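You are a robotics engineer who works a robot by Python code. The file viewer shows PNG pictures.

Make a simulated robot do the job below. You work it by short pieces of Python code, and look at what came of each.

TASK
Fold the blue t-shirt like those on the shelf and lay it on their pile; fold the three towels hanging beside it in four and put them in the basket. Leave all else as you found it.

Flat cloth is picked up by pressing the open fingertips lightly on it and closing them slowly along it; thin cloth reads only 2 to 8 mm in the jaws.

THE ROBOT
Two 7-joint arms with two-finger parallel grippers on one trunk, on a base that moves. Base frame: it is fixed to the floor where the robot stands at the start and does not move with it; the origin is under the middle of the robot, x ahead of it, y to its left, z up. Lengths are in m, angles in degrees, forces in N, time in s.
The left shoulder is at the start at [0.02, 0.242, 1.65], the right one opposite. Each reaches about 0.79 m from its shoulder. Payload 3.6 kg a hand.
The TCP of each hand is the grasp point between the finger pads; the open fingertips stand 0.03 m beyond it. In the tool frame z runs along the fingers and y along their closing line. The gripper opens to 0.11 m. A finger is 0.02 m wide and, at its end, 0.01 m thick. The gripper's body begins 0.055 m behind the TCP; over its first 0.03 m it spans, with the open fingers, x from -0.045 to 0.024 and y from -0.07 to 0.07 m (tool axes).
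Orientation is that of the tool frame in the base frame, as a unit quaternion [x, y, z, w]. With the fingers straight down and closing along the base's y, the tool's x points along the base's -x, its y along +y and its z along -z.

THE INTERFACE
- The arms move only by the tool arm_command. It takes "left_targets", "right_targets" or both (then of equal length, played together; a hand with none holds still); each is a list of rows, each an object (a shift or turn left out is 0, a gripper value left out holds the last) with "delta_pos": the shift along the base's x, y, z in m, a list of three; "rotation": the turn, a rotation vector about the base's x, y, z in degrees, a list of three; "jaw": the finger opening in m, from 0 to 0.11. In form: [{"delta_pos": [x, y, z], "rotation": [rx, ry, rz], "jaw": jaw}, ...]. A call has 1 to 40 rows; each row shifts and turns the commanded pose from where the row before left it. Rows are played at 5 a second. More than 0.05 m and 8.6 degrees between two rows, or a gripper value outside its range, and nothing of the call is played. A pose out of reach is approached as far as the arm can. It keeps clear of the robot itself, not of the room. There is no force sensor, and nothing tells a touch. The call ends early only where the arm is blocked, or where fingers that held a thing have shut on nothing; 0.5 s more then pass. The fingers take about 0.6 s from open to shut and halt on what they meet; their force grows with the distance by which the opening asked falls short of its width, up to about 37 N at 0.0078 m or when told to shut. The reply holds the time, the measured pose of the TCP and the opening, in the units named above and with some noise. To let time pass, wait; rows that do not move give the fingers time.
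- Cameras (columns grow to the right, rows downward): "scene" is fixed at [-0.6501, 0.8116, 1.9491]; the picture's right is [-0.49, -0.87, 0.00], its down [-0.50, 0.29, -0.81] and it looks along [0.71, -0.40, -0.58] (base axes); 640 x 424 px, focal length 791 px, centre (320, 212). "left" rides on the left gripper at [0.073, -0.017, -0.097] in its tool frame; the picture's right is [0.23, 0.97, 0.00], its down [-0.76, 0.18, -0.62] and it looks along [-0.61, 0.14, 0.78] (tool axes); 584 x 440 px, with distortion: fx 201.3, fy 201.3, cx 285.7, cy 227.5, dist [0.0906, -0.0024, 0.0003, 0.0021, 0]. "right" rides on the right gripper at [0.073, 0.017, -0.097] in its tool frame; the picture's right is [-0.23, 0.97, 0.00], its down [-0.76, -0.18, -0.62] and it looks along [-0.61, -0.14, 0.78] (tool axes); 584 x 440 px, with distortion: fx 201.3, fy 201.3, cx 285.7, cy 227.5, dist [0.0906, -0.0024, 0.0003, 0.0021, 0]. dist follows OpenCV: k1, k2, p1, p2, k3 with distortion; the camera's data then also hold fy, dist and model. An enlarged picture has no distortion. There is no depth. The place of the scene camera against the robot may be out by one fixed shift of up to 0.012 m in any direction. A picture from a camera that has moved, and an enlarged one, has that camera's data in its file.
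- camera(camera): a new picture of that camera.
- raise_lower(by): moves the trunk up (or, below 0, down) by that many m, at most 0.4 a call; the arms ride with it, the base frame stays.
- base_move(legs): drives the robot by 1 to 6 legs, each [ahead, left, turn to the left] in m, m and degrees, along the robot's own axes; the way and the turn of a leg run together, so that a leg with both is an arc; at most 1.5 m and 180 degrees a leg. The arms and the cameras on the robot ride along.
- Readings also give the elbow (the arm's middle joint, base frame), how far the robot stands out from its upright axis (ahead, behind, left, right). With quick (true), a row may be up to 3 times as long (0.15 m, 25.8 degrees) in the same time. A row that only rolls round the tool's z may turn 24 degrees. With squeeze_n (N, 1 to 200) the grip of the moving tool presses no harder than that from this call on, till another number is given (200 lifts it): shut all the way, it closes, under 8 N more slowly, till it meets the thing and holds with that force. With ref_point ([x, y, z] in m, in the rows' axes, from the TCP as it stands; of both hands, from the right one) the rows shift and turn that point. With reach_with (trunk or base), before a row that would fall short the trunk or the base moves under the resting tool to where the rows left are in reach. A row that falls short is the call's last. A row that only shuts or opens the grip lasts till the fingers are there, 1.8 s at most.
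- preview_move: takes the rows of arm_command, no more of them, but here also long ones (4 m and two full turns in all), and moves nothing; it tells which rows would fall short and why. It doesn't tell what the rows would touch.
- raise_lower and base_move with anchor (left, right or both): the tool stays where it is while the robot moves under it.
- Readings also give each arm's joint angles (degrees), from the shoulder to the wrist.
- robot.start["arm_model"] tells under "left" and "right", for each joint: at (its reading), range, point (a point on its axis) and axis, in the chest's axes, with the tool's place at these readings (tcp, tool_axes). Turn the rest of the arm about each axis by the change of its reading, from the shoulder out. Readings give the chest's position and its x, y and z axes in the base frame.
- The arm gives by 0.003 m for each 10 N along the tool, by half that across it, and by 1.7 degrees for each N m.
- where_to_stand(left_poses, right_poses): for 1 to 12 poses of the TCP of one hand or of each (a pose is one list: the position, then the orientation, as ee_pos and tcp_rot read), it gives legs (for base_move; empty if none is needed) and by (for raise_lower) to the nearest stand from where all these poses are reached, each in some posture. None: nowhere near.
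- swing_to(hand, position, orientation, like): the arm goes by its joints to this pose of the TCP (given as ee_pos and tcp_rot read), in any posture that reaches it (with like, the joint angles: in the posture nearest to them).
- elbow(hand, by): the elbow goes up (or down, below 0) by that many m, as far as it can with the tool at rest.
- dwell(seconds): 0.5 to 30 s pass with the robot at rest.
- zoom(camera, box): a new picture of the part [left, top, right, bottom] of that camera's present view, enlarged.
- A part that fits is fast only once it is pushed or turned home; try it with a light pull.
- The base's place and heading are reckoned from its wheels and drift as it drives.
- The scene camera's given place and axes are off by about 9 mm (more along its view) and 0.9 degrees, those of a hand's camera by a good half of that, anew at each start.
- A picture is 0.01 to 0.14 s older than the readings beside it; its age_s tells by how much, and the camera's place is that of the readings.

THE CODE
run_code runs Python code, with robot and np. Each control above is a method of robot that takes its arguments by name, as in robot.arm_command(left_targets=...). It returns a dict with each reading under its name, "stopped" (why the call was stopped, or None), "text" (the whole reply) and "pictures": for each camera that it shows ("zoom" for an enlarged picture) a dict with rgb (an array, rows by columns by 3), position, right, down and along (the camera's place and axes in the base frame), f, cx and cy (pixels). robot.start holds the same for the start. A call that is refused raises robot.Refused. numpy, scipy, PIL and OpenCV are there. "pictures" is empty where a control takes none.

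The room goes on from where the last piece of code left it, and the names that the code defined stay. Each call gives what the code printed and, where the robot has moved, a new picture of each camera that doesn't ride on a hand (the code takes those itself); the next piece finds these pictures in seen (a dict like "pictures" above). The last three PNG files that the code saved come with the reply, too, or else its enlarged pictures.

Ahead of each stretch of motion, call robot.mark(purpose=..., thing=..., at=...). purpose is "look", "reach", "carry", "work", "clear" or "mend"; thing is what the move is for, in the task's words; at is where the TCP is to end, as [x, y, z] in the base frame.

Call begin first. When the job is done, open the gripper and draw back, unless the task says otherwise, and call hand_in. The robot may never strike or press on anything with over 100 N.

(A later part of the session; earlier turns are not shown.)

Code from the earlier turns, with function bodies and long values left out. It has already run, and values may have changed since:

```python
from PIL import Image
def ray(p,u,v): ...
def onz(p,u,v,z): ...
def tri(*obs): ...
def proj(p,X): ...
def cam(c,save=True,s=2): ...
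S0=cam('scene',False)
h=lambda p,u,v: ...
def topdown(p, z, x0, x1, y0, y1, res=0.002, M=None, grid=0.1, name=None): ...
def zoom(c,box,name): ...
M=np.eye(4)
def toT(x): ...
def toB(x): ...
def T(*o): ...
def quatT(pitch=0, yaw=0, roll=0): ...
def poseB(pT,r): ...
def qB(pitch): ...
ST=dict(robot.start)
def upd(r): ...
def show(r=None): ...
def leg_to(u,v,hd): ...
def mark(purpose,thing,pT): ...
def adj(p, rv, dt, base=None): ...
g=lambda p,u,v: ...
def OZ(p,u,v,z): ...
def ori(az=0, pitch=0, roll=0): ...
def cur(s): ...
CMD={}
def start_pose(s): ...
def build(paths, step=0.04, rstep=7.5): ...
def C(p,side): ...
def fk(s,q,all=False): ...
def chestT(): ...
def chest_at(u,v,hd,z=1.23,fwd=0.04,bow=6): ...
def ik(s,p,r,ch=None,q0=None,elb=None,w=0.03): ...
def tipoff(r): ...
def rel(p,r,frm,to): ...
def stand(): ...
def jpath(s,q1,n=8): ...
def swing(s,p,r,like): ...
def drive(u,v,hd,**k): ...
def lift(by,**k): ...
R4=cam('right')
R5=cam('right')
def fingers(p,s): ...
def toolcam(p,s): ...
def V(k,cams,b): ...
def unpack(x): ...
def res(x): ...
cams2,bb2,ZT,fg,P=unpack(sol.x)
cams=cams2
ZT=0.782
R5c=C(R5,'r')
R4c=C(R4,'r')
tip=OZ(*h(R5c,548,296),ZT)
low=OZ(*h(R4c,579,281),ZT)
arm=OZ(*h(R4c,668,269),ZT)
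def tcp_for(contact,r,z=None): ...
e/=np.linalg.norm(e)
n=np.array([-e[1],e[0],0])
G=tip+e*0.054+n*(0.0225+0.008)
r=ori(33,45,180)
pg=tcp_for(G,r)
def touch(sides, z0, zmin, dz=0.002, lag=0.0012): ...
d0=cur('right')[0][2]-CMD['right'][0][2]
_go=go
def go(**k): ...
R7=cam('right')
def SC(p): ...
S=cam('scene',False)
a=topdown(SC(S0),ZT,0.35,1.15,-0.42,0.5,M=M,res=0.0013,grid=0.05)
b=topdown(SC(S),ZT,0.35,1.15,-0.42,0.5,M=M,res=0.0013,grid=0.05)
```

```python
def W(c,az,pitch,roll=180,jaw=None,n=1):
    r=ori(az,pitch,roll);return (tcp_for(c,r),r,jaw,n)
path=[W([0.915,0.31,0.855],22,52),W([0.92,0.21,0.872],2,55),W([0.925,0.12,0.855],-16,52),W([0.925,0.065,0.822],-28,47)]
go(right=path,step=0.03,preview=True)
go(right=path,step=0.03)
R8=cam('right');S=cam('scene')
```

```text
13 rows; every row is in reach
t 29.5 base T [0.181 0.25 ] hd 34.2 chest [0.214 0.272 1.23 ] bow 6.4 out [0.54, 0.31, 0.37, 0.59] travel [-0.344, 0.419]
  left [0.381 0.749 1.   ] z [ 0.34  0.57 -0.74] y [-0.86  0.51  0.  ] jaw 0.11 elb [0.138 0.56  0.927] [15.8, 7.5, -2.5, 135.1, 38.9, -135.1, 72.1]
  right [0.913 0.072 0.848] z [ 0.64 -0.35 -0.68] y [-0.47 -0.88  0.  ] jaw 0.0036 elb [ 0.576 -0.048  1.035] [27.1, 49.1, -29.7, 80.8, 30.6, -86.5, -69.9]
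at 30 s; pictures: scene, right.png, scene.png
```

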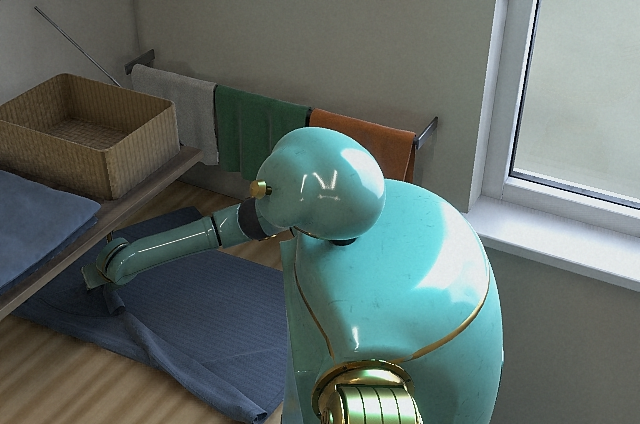

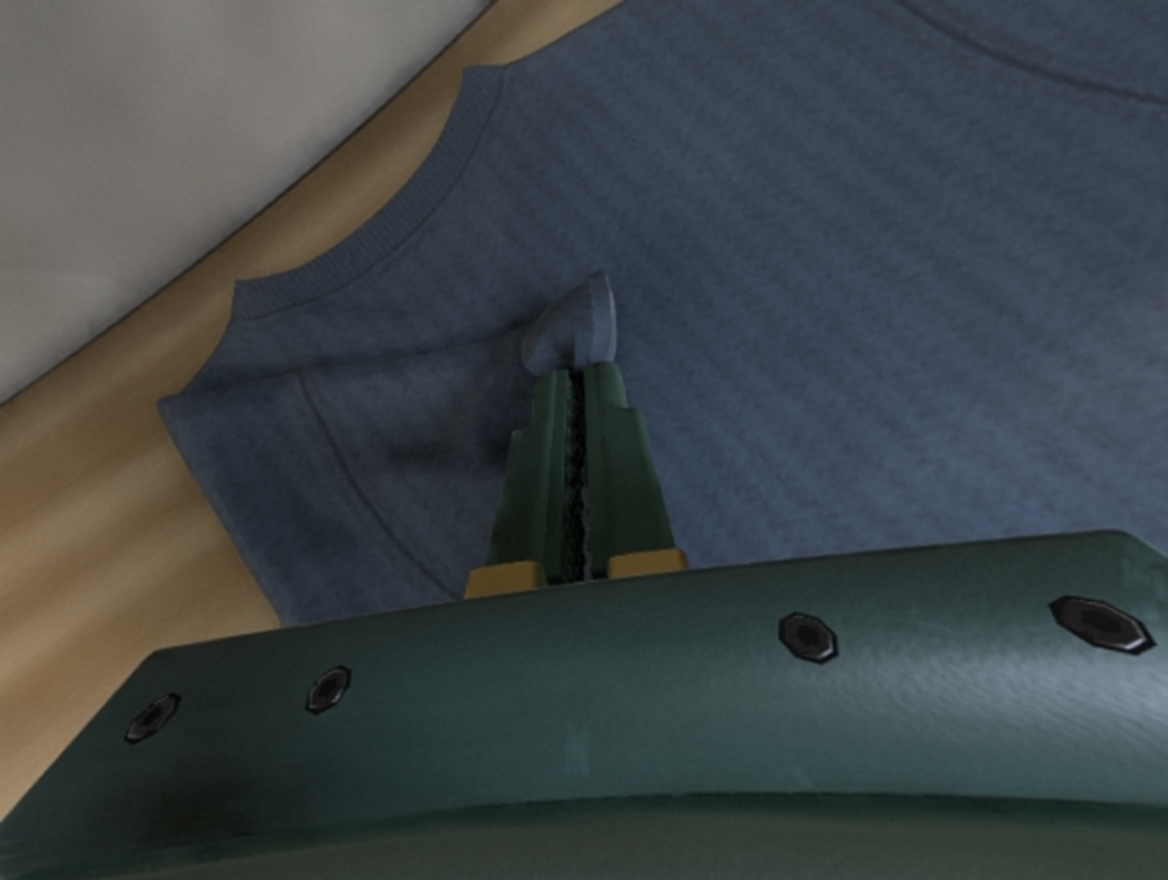

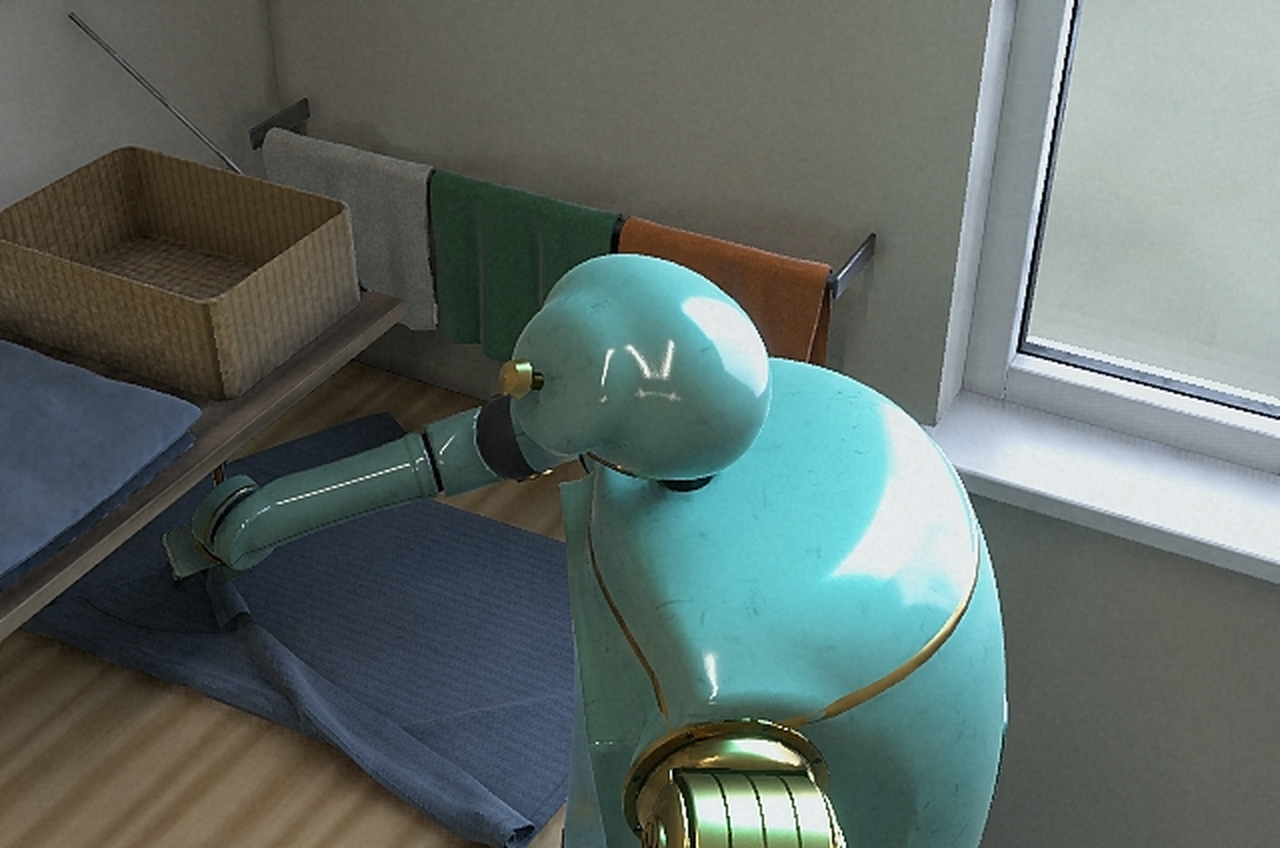

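```python
Zs=zoom('scene',[40,250,300,424],'c.png')
topdown(SC(S),ZT+0.004,0.35,1.15,-0.42,0.5,M=M,res=0.001,grid=0.05,name='a.png')
topdown(C(R8,'r'),ZT+0.003,0.85,1.15,-0.25,0.35,M=M,res=0.0007,grid=0.05,name='b.png');
```

```text
at 30 s; pictures: c.png, a.png, b.png
```

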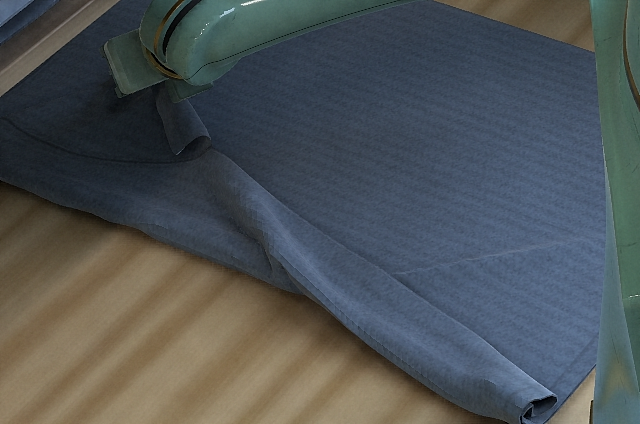

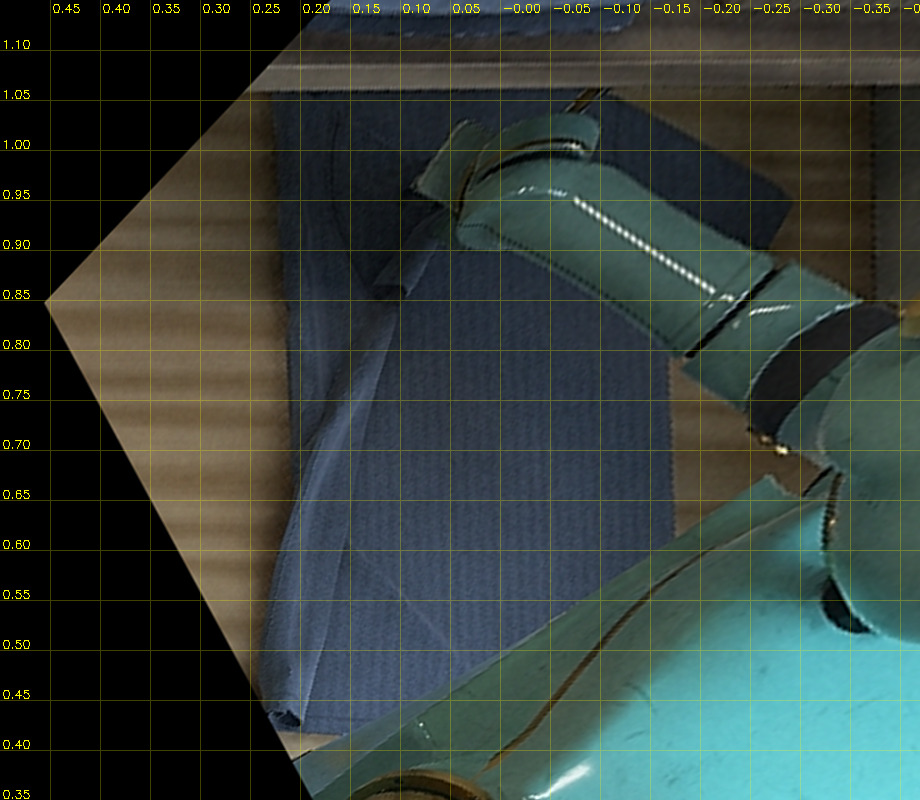

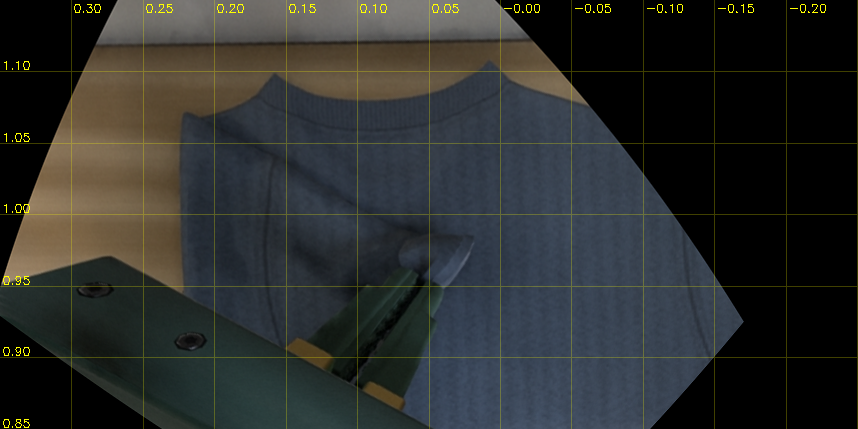

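```python
def tcp_for(contact,r,z=None):
    Q=r.as_matrix();off=0.03*Q[:,2]-0.01*Q[:,0]*np.clip(Q[2,0]/0.15,-1,1)
    return np.array(contact,float)-off
ZT=0.784
go(right=[W([0.925,0.044,0.795],-31,45,n=3),W([0.918,0.032,0.795],-31,45,jaw=0.03,n=4)],step=0.02)
mark('clear','blue t-shirt',[0.87,-0.07,0.87])
go(right=[W([0.895,-0.005,0.796],-31,45,n=3),W([0.87,-0.07,0.86],-32,45,jaw=0.045,n=3)],step=0.03)
R9=cam('right');S=cam('scene')
topdown(SC(S),ZT+0.004,0.35,1.15,-0.42,0.5,M=M,res=0.001,grid=0.05,name='a.png');
```

```text
t 31.9 base T [0.181 0.25 ] hd 34.2 chest [0.215 0.272 1.229] bow 6.4 out [0.52, 0.31, 0.37, 0.61] travel [-0.344, 0.419]
  left [0.381 0.749 1.   ] z [ 0.34  0.57 -0.74] y [-0.86  0.51  0.  ] jaw 0.11 elb [0.138 0.56  0.927] [15.8, 7.5, -2.5, 135.1, 38.9, -135.1, 72.1]
  right [0.906 0.039 0.823] z [ 0.6  -0.37 -0.71] y [-0.52 -0.85  0.  ] jaw 0.0304 elb [ 0.57  -0.06   1.037] [24.2, 50.7, -28.9, 77.8, 31.9, -82.4, -69.2]
t 33.7 base T [0.181 0.25 ] hd 34.2 chest [0.214 0.272 1.23 ] bow 6.4 out [0.5, 0.31, 0.37, 0.68] travel [-0.344, 0.419]
  left [0.38  0.749 1.   ] z [ 0.34  0.57 -0.74] y [-0.86  0.51  0.  ] jaw 0.11 elb [0.138 0.56  0.927] [15.8, 7.5, -2.5, 135.1, 38.9, -135.1, 72.1]
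  right [ 0.859 -0.062  0.889] z [ 0.6  -0.37 -0.71] y [-0.53 -0.85 -0.  ] jaw 0.0455 elb [ 0.551 -0.16   1.157] [-3.4, 79.2, -18.5, 98.6, 45.0, -76.4, -56.2]
at 34 s; pictures: scene, right.png, scene.png, a.png
```

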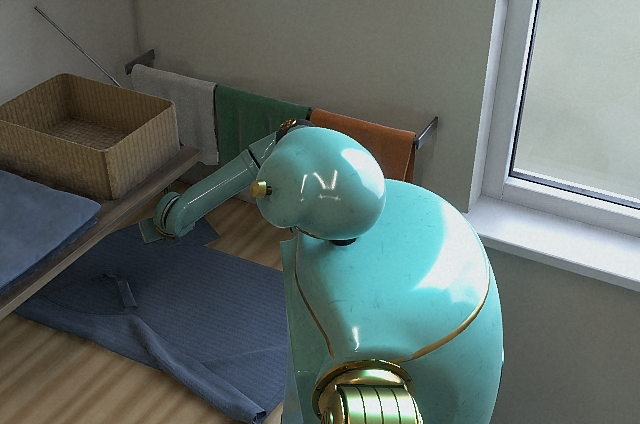

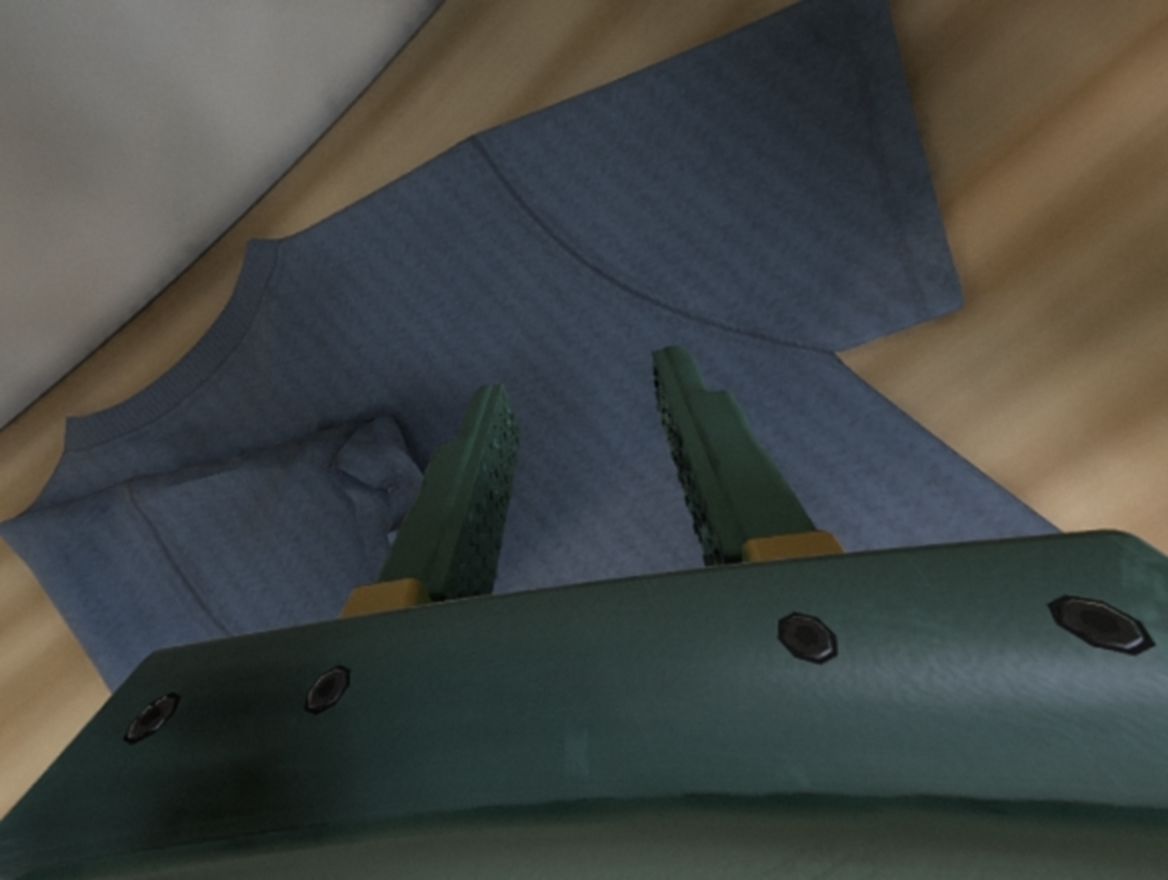

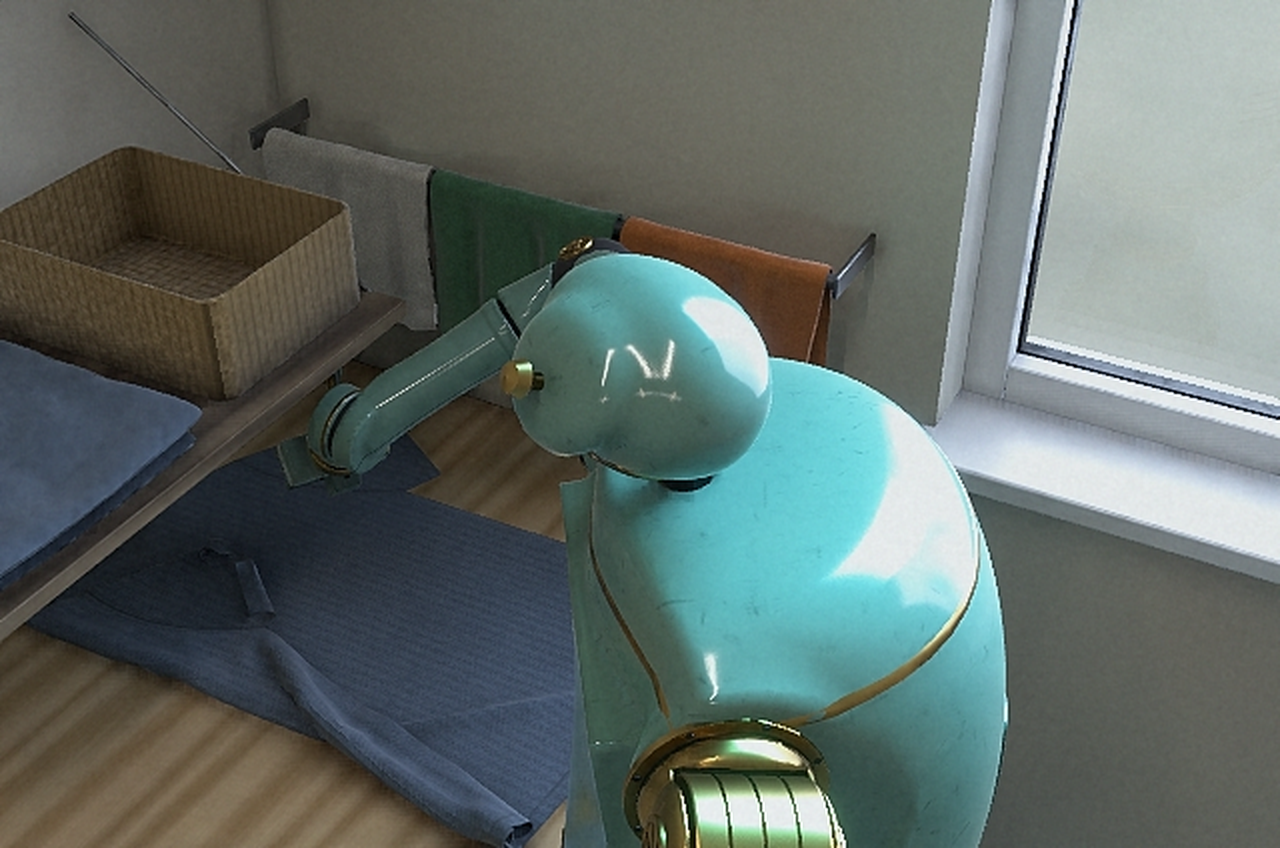

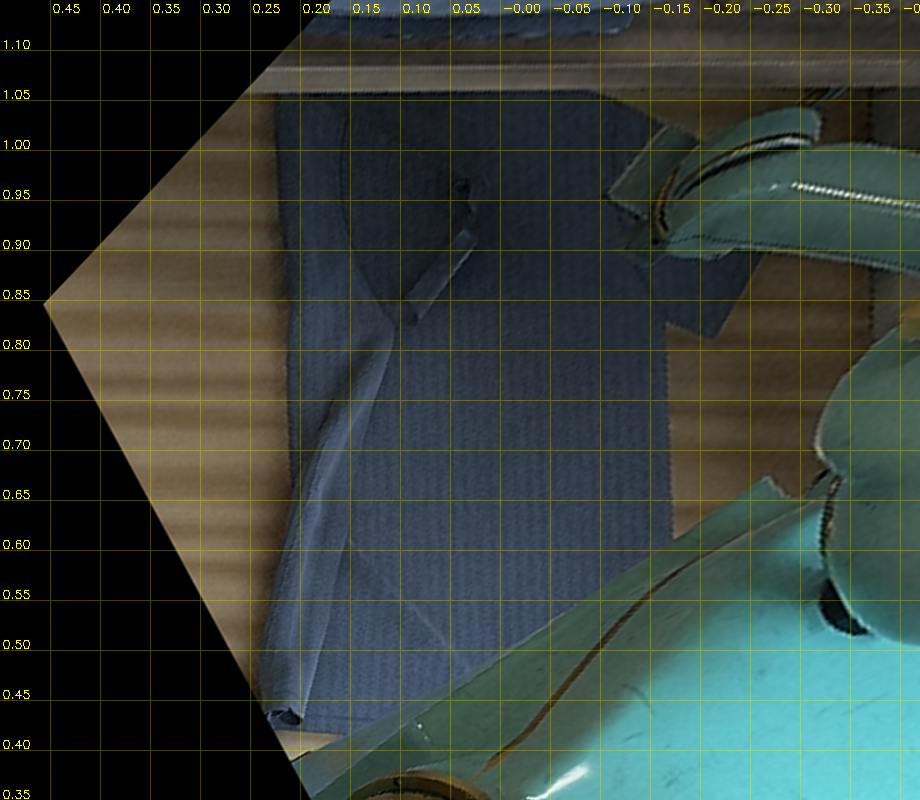

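```python
Zs=zoom('scene',[195,364,285,424],'a.png');Zs2=zoom('scene',[85,260,225,380],'b.png')
topdown(C(R9,'r'),ZT+0.002,0.7,1.15,-0.36,0.3,M=M,res=0.0007,grid=0.05,name='c.png');
```

```text
at 34 s; pictures: a.png, b.png, c.png
```

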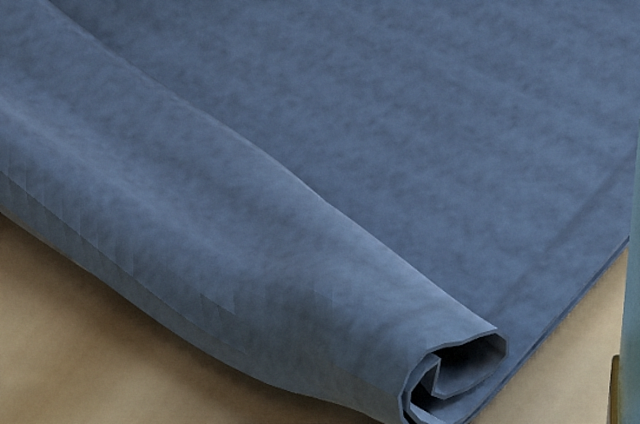

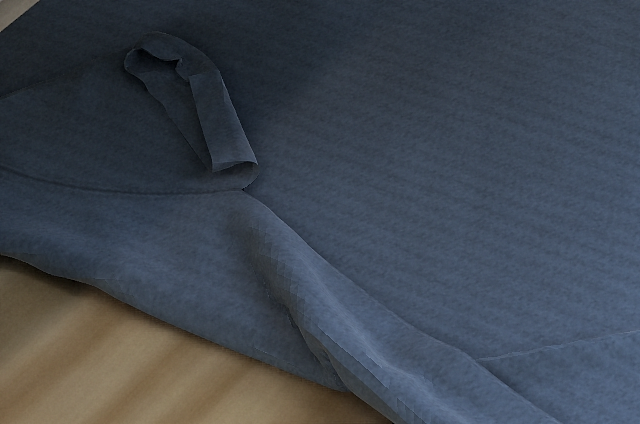

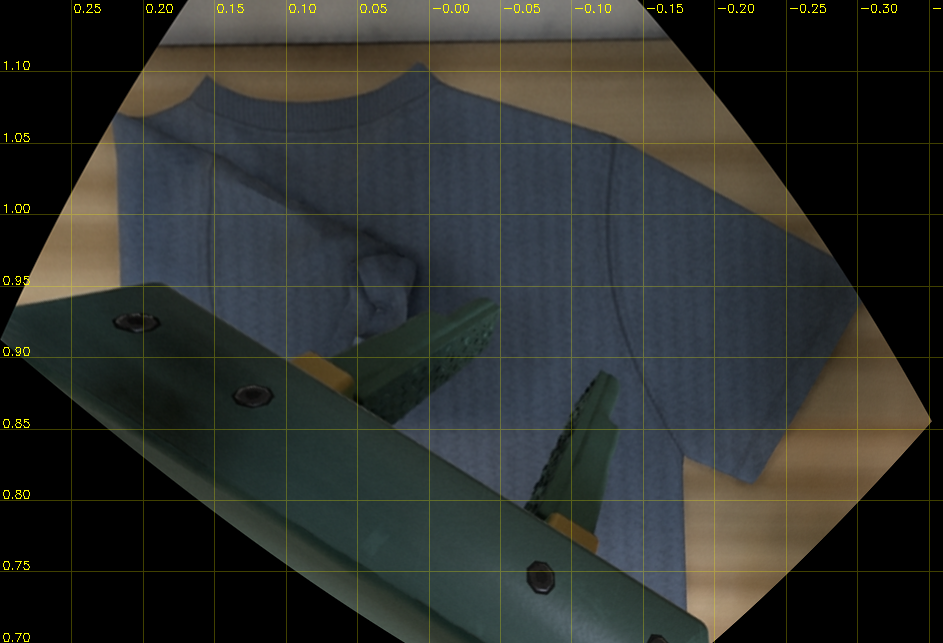

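```python
mark('mend','blue t-shirt',[0.37,0.08,0.92])
go(right=[([0.78,0.12,0.89],ori(0,45,180),None),([0.66,0.40,0.93],ori(34,45,180),0.11)])
drive(-0.12,0.17,0)
R10=cam('right');L10=cam('left')
```

```text
t 36.7 base T [0.181 0.25 ] hd 34.2 chest [0.214 0.272 1.231] bow 6.4 out [0.51, 0.31, 0.37, 0.45] travel [-0.344, 0.419]
  left [0.381 0.749 1.   ] z [ 0.34  0.57 -0.74] y [-0.86  0.51  0.  ] jaw 0.11 elb [0.137 0.56  0.928] [15.7, 7.6, -2.6, 135.0, 38.7, -134.7, 72.2]
  right [0.66  0.401 0.93 ] z [ 0.59  0.39 -0.71] y [ 0.56 -0.83  0.  ] jaw 0.11 elb [0.556 0.048 0.982] [31.8, 29.7, -49.4, 121.4, 35.7, -104.6, -91.6]
t 39.1 base T [-0.121  0.168] hd 0.4 chest [-0.08   0.168  1.231] bow 6.4 out [0.51, 0.29, 0.37, 0.45] travel [-0.344, 0.419]
  left [0.325 0.471 1.   ] z [ 0.6   0.29 -0.74] y [-0.43  0.9   0.  ] jaw 0.11 elb [0.018 0.451 0.928] [15.7, 7.7, -2.6, 135.0, 38.7, -134.8, 72.2]
  right [0.363 0.025 0.93 ] z [ 0.71  0.   -0.71] y [ 0. -1. -0.] jaw 0.11 elb [ 0.079 -0.21   0.982] [31.7, 29.9, -49.3, 121.5, 35.7, -104.4, -91.7]
at 39 s; pictures: scene, right.png, left.png
```

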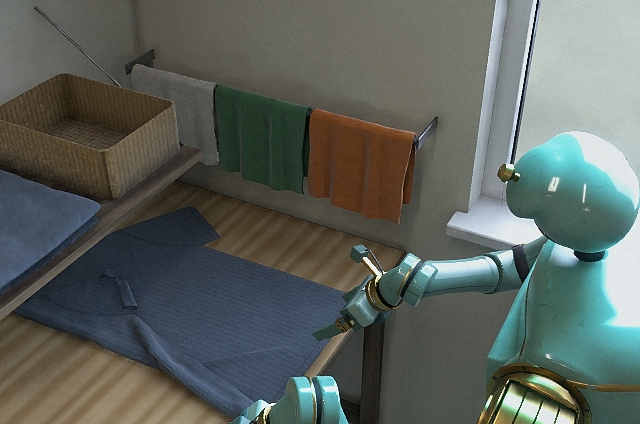

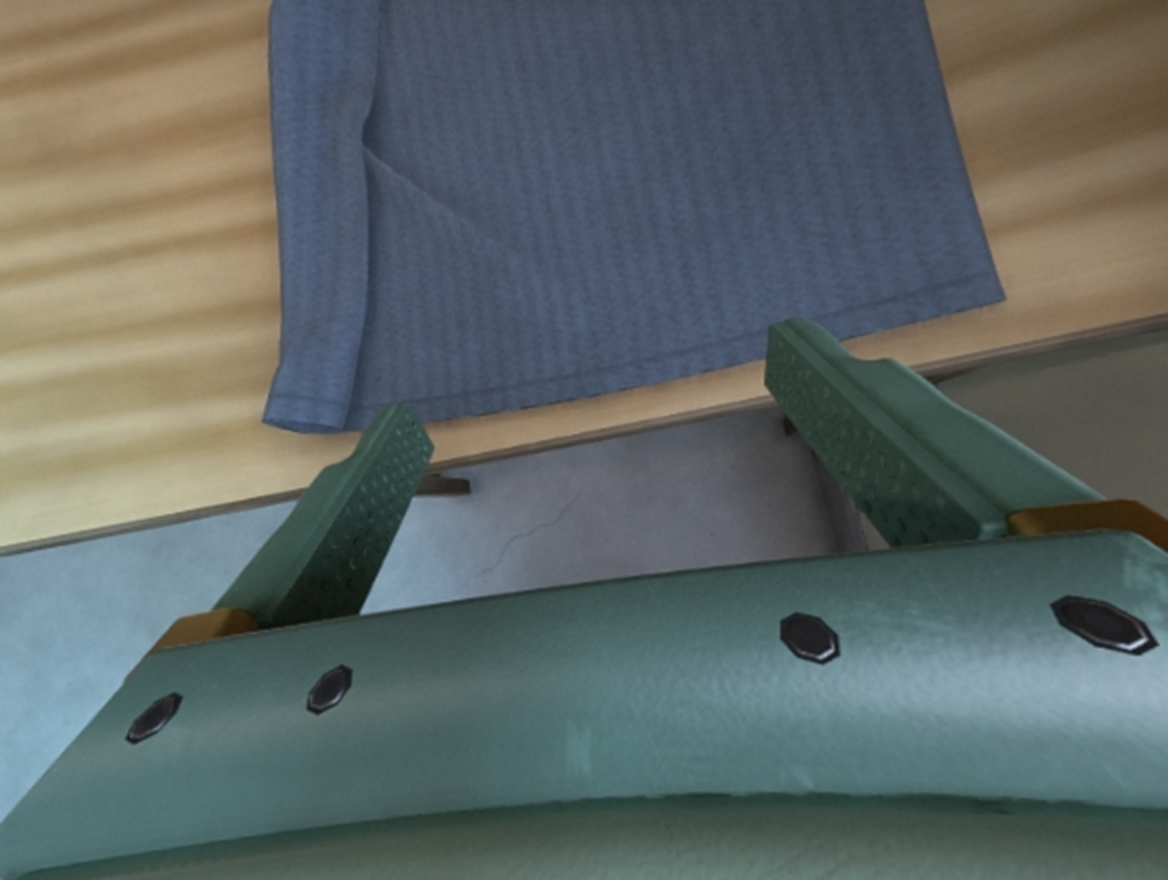

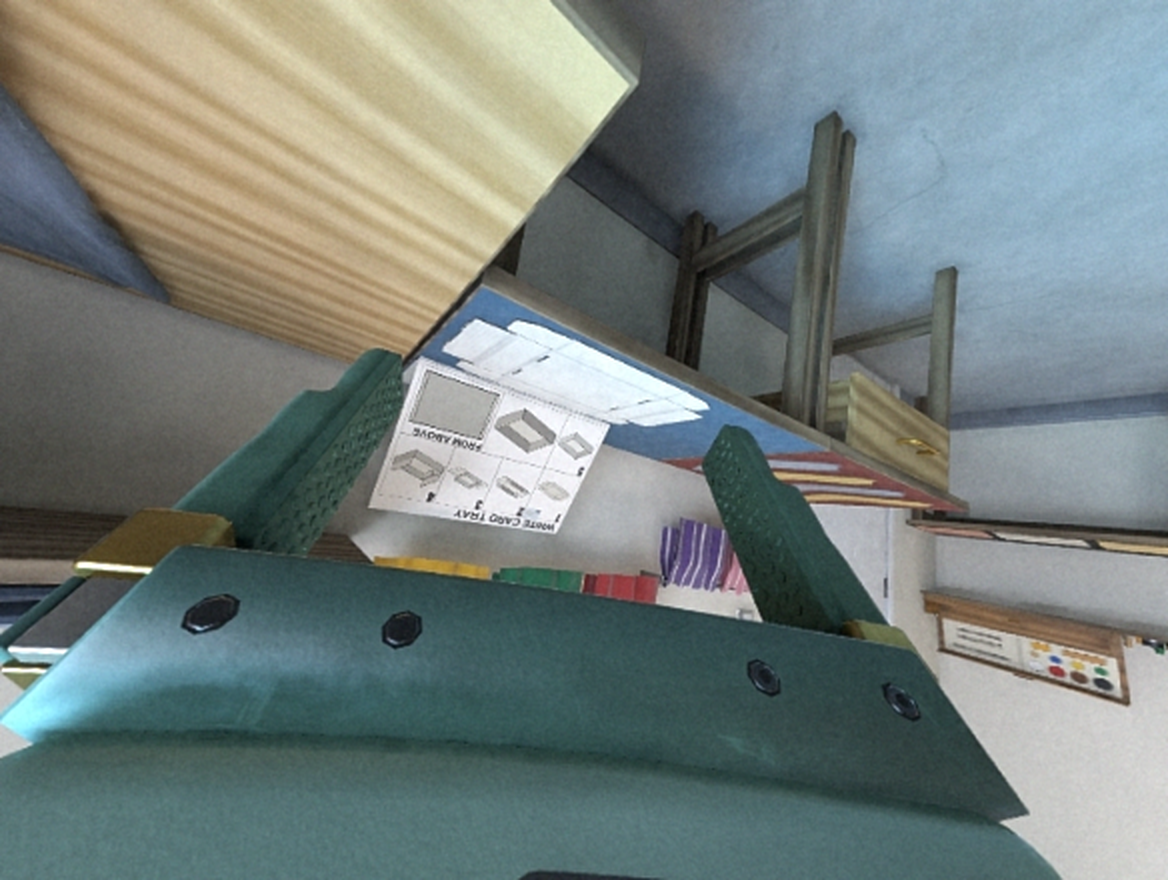

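```python
show()
R10c=C(R10,'r');L10c=C(L10,'l')
topdown(R10c,ZT,0.33,0.72,-0.3,0.4,M=M,res=0.0007,grid=0.05,name='a.png')
print('hemR',OZ(*h(R10c,1005,299),ZT),'edge',OZ(*h(R10c,1160,315),ZT-.002),OZ(*h(R10c,600,430),ZT-.002),OZ(*h(R10c,10,547),ZT-.002),'table FL',OZ(*h(L10c,630,85),ZT-.002))
S=cam('scene',False);topdown(SC(S),ZT+0.002,0.35,1.15,-0.42,0.5,M=M,res=0.001,grid=0.05,name='b.png');
```

```text
t 39.1 base T [-0.121  0.168] hd 0.4 chest [-0.08   0.168  1.231] bow 6.4 out [0.51, 0.29, 0.37, 0.45] travel [-0.344, 0.419]
  left [0.325 0.471 1.   ] z [ 0.6   0.29 -0.74] y [-0.43  0.9   0.  ] jaw 0.11 elb [0.018 0.451 0.928] [15.7, 7.7, -2.6, 135.0, 38.7, -134.8, 72.2]
  right [0.363 0.025 0.93 ] z [ 0.71  0.   -0.71] y [ 0. -1. -0.] jaw 0.11 elb [ 0.079 -0.21   0.982] [31.7, 29.9, -49.3, 121.5, 35.7, -104.4, -91.7]
hemR [ 0.422 -0.187  0.784] edge [ 0.398 -0.24   0.782] [0.393 0.029 0.782] [0.385 0.448 0.782] table FL [0.384 0.509 0.782]
at 39 s; pictures: a.png, b.png
```

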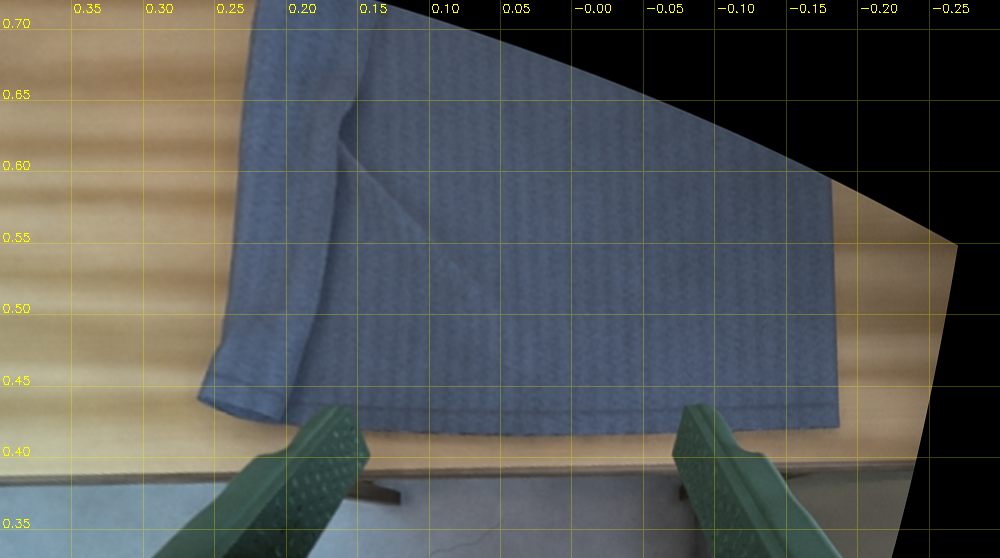

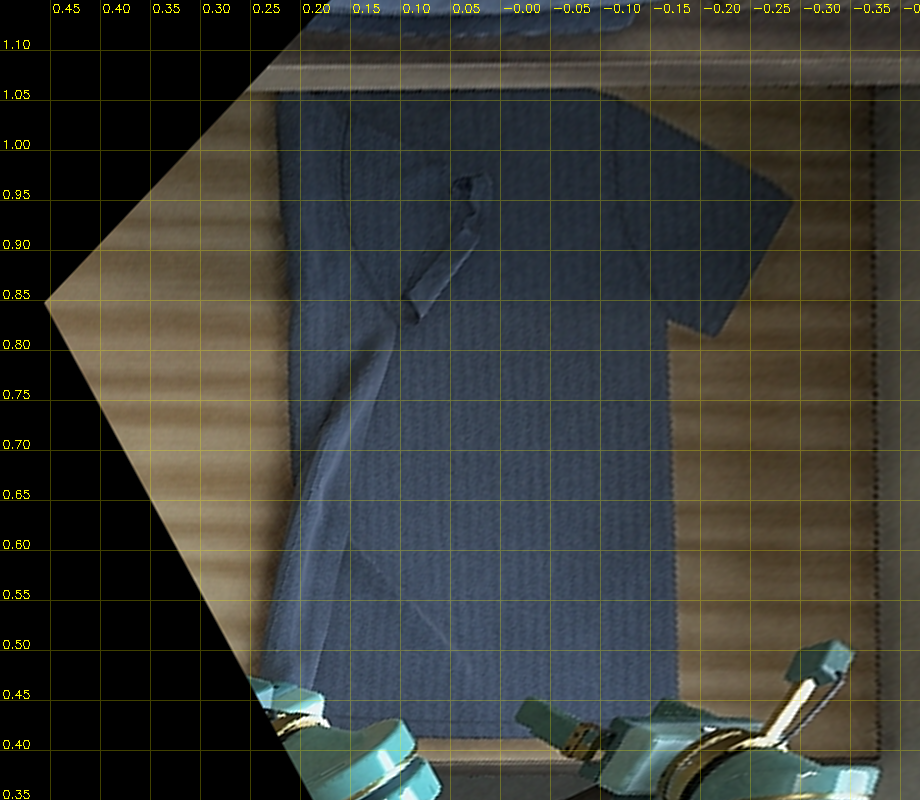

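```python
mark('work','blue t-shirt',[0.40,0.04,0.81])
go(right=[W([0.465,0.04,0.82],0,45),W([0.47,0.04,0.789],0,45,n=2)],quiet=True)
d0=cur('right')[0][2]-CMD['right'][0][2]
touch(['right'],{'right':0.0003},{'right':0.803},dz=0.003)
go(right=[(CMD['right'][0]+[-0.055,0,0],None,None,6)])
R11=cam('right');S=cam('scene')
```

```text
{'right': [(np.float64(0.8143), np.float64(0.0001)), (np.float64(0.8113), np.float64(0.0003)), (np.float64(0.8083), np.float64(0.0027))]}
t 44.5 base T [-0.121  0.168] hd 0.4 chest [-0.079  0.168  1.231] bow 6.4 out [0.55, 0.29, 0.37, 0.43] travel [-0.344, 0.419]
  left [0.325 0.471 1.   ] z [ 0.6   0.29 -0.74] y [-0.43  0.9   0.  ] jaw 0.11 elb [0.018 0.451 0.928] [15.6, 7.6, -2.6, 135.0, 38.7, -134.7, 72.2]
  right [0.401 0.04  0.811] z [ 0.71  0.   -0.7 ] y [ 0.01 -1.    0.  ] jaw 0.11 elb [ 0.086 -0.184  0.973] [32.8, 25.5, -58.9, 95.8, 17.2, -76.5, -94.7]
at 45 s; pictures: scene, right.png, scene.png
```

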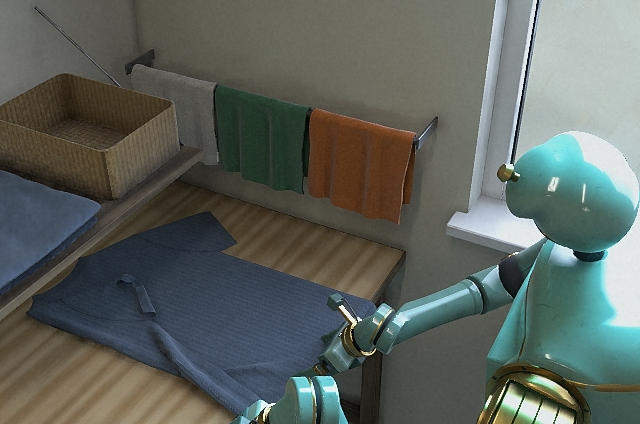

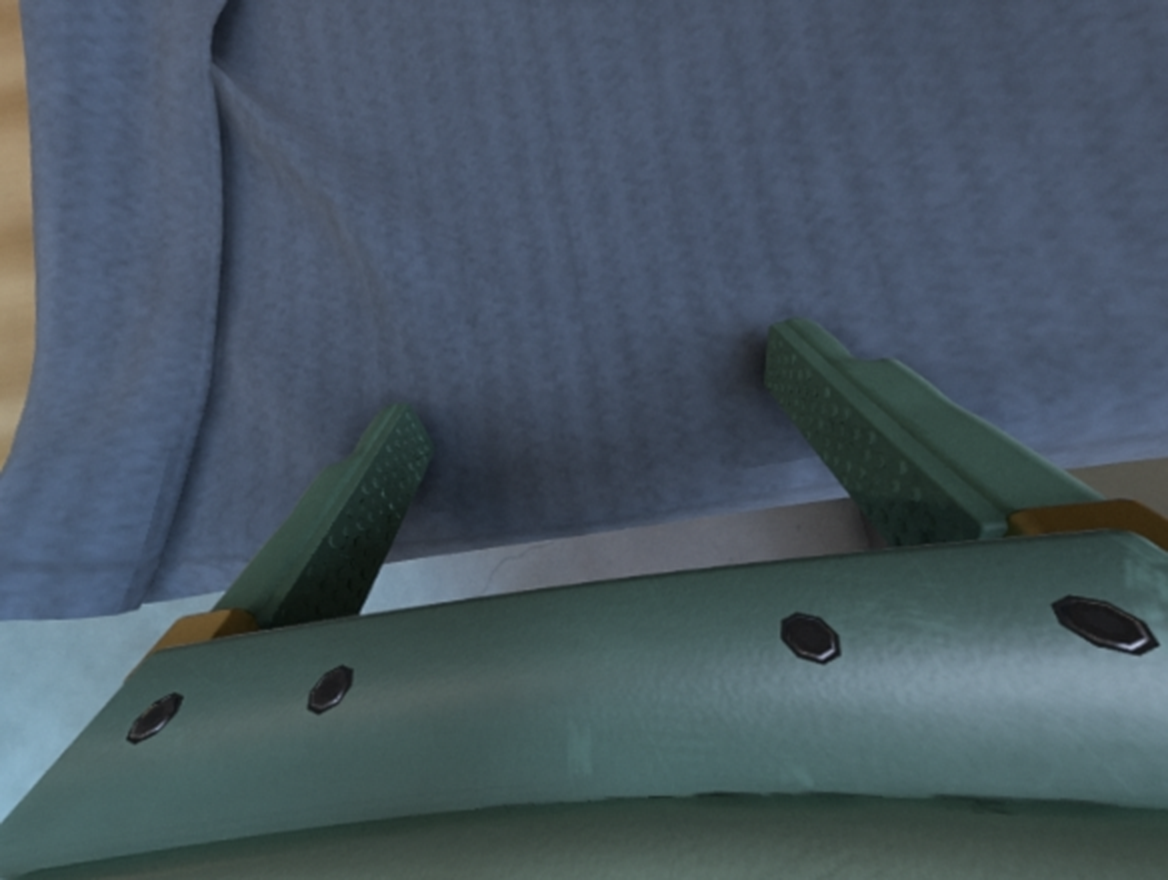

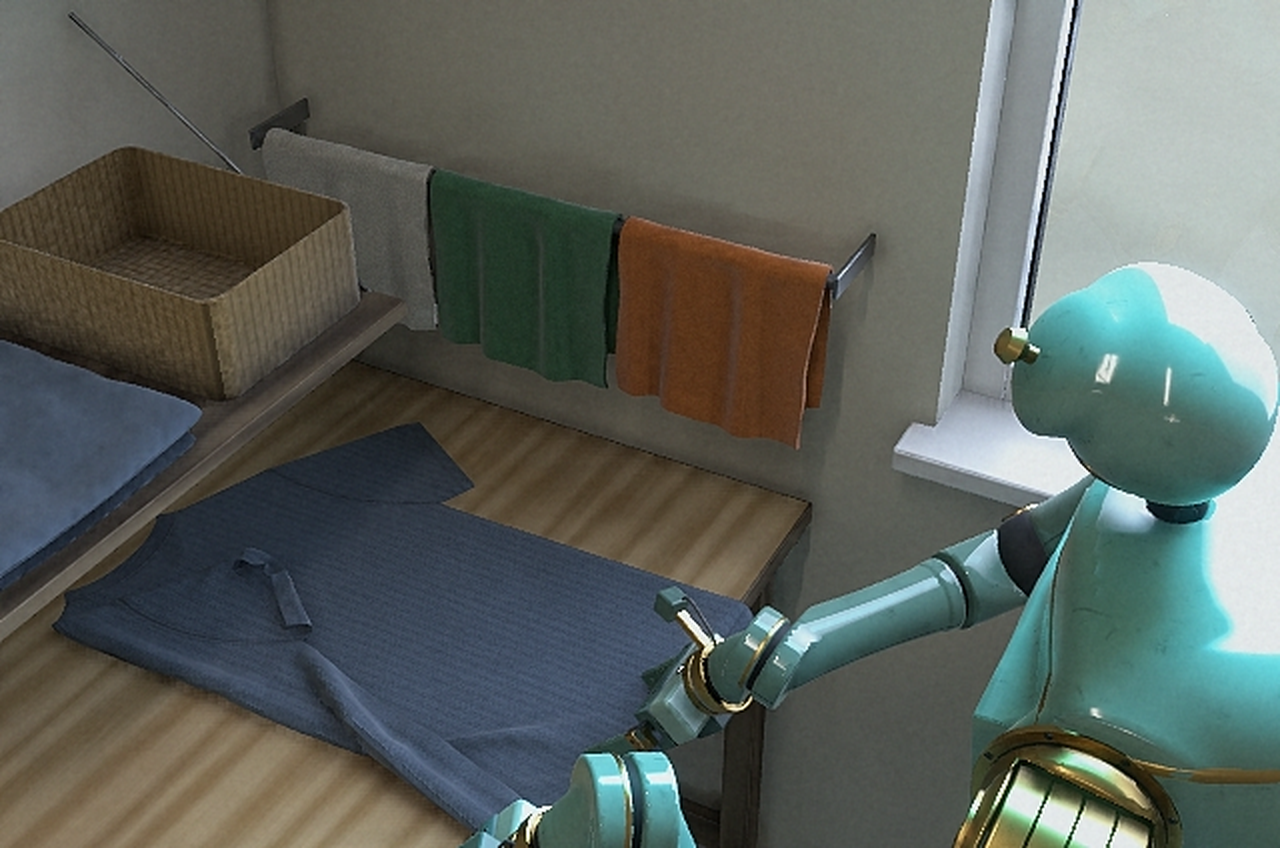

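```python
def scan(s,p,az,pitch,rolls,q0,elb,ch=None):
    q=np.array(q0,float)
    for ro in rolls:
        q,e,Wp=ik(s,p,ori(az,pitch,ro),ch,q,elb=elb,w=0.01);print(s,ro,q.round(),round(e,4),'elb',Wp[3].round(2))
scan('left',[0.37,0.22,0.80],0,75,[0,-45,-90,-135,-180,-225,-270],ST['left_joint angles'],[0.05,0.45,0.95])
scan('left',[0.37,0.22,0.80],0,75,[0,45,90],ST['left_joint angles'],[0.05,0.45,0.95])
scan('right',[0.37,-0.16,0.79],0,80,[180,135,90,45,0,-45,-90],ST['right_joint angles'],[0.0,-0.22,0.95])
scan('right',[0.37,-0.16,0.79],0,80,[180,225,270],ST['right_joint angles'],[0.0,-0.22,0.95])
scan('right',[0.37,0.03,0.80],0,80,[180,135,90,45,0,-45,-90],ST['right_joint angles'],[0.0,-0.22,0.95])
scan('right',[0.37,0.03,0.80],0,80,[180,225,270],ST['right_joint angles'],[0.0,-0.22,0.95])
topdown(C(R11,'r'),ZT+0.003,0.33,0.62,-0.2,0.3,M=M,res=0.0005,grid=0.05,name='a.png');
```

```text
left 0 [ 26.  14. -70.  82. -37. -72. 117.] 0.0 elb [0.05 0.46 0.94]
left -45 [ 26.  14. -70.  82. -37. -72.  72.] 0.0 elb [0.05 0.46 0.94]
left -90 [ 26.  14. -70.  82. -37. -72.  27.] 0.0 elb [0.05 0.46 0.94]
left -135 [ 26.  14. -70.  82. -37. -72. -18.] 0.0 elb [0.05 0.46 0.94]
left -180 [ 26.  14. -70.  82. -37. -72. -63.] 0.0 elb [0.05 0.46 0.94]
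left -225 [  26.   14.  -70.   82.  -37.  -72. -108.] 0.0 elb [0.05 0.46 0.94]
left -270 [  26.   14.  -70.   82.  -37.  -72. -153.] 0.0 elb [0.05 0.46 0.94]
left 0 [ 26.  14. -70.  82. -37. -72. 117.] 0.0 elb [0.05 0.46 0.94]
left 45 [ 26.  14. -70.  82. -37. -72. 162.] 0.0 elb [0.05 0.46 0.94]
left 90 [ -3. -19. -13.  83. -89. -17. 170.] 0.0028 elb [-0.08  0.3   0.94]
right 180 [  2.  37. -31.  86. -79. -32. -45.] 0.0 elb [-0.05 -0.25  0.97]
right 135 [  2.  37. -31.  86. -79. -32.   0.] 0.0 elb [-0.05 -0.25  0.97]
right 90 [  2.  37. -31.  86. -79. -32.  45.] 0.0 elb [-0.05 -0.25  0.97]
right 45 [  2.  37. -31.  86. -79. -32.  90.] 0.0 elb [-0.05 -0.25  0.97]
right 0 [  2.  37. -31.  86. -79. -32. 135.] 0.0 elb [-0.05 -0.25  0.97]
right -45 [  2.  37. -31.  86.  84.  32. -16.] 0.0 elb [-0.05 -0.25  0.97]
right -90 [  2.  37. -31.  86.  84.  32.  29.] 0.0 elb [-0.05 -0.25  0.97]
right 180 [  2.  37. -31.  86. -79. -32. -45.] 0.0 elb [-0.05 -0.25  0.97]
right 225 [  2.  37. -31.  86. -79. -32. -90.] 0.0 elb [-0.05 -0.25  0.97]
right 270 [   2.   37.  -31.   86.  -79.  -32. -135.] 0.0 elb [-0.05 -0.25  0.97]
right 180 [ 19.  25. -62.  87. -49. -63. -58.] 0.0 elb [ 0.02 -0.18  0.95]
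right 135 [ 19.  25. -62.  87. -49. -63. -13.] 0.0 elb [ 0.02 -0.18  0.95]
right 90 [ 19.  25. -62.  87. -49. -63.  32.] 0.0 elb [ 0.02 -0.18  0.95]
right 45 [ 19.  25. -62.  87. -49. -63.  77.] 0.0 elb [ 0.02 -0.18  0.95]
right 0 [ 19.  25. -62.  87. -49. -63. 122.] 0.0 elb [ 0.02 -0.18  0.95]
right -45 [ 19.  25. -62.  87. -49. -63. 167.] 0.0 elb [ 0.02 -0.18  0.95]
right -90 [ -5. -13.  -5.  90. -90.  -5. 170.] 0.0104 elb [-0.09 -0.    0.93]
right 180 [ 19.  25. -62.  87. -49. -63. -58.] 0.0 elb [ 0.02 -0.18  0.95]
right 225 [  19.   25.  -62.   87.  -49.  -63. -103.] 0.0 elb [ 0.02 -0.18  0.95]
right 270 [  19.   25.  -62.   87.  -49.  -63. -148.] 0.0 elb [ 0.02 -0.18  0.95]
at 45 s; pictures: a.png
```

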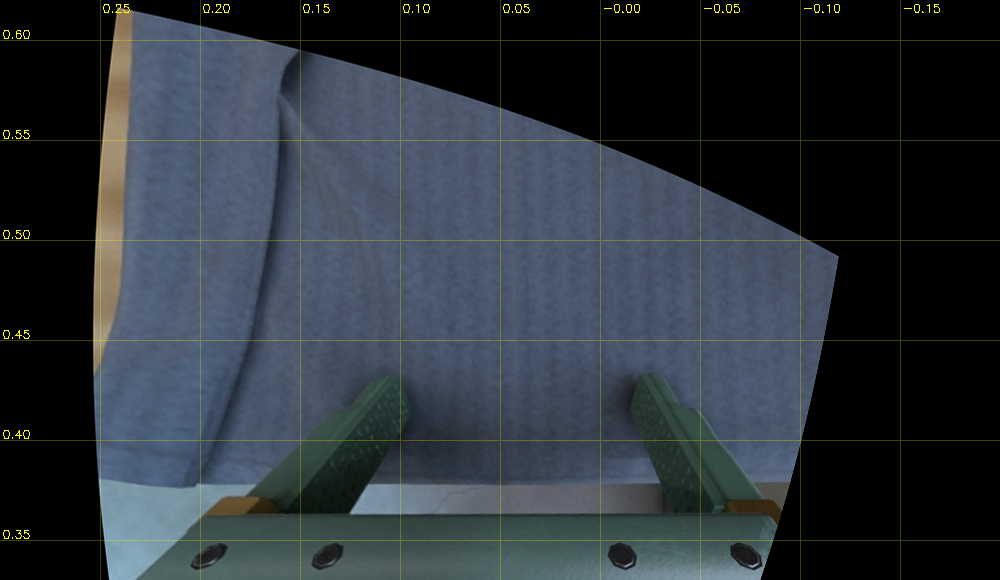

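```python
mark('mend','blue t-shirt',[0.325,0.22,0.815])
path=[([0.31,0.31,0.89],ori(10,62,-50),0.05),([0.325,0.22,0.815],ori(0,75,-90),0.03)]
go(left=path,preview=True)
go(left=path)
L11=cam('left');Za=zoom('left',[206,110,366,230],'a.png');Zb=zoom('scene',[220,340,340,424],'b.png')
```

```text
16 rows; every row is in reach
t 49.0 base T [-0.121  0.168] hd 0.4 chest [-0.079  0.168  1.231] bow 6.4 out [0.55, 0.29, 0.38, 0.43] travel [-0.344, 0.419]
  left [0.325 0.219 0.815] z [ 0.97  0.   -0.26] y [ 0.26 -0.    0.97] jaw 0.0299 elb [0.077 0.485 0.957] [33.0, 19.1, -86.9, 92.3, -21.7, -91.3, 37.5]
  right [0.401 0.04  0.811] z [ 0.71  0.   -0.7 ] y [ 0.01 -1.    0.  ] jaw 0.11 elb [ 0.086 -0.184  0.974] [32.8, 25.5, -58.9, 95.7, 17.3, -76.4, -94.8]
at 49 s; pictures: scene, left.png, a.png, b.png
```

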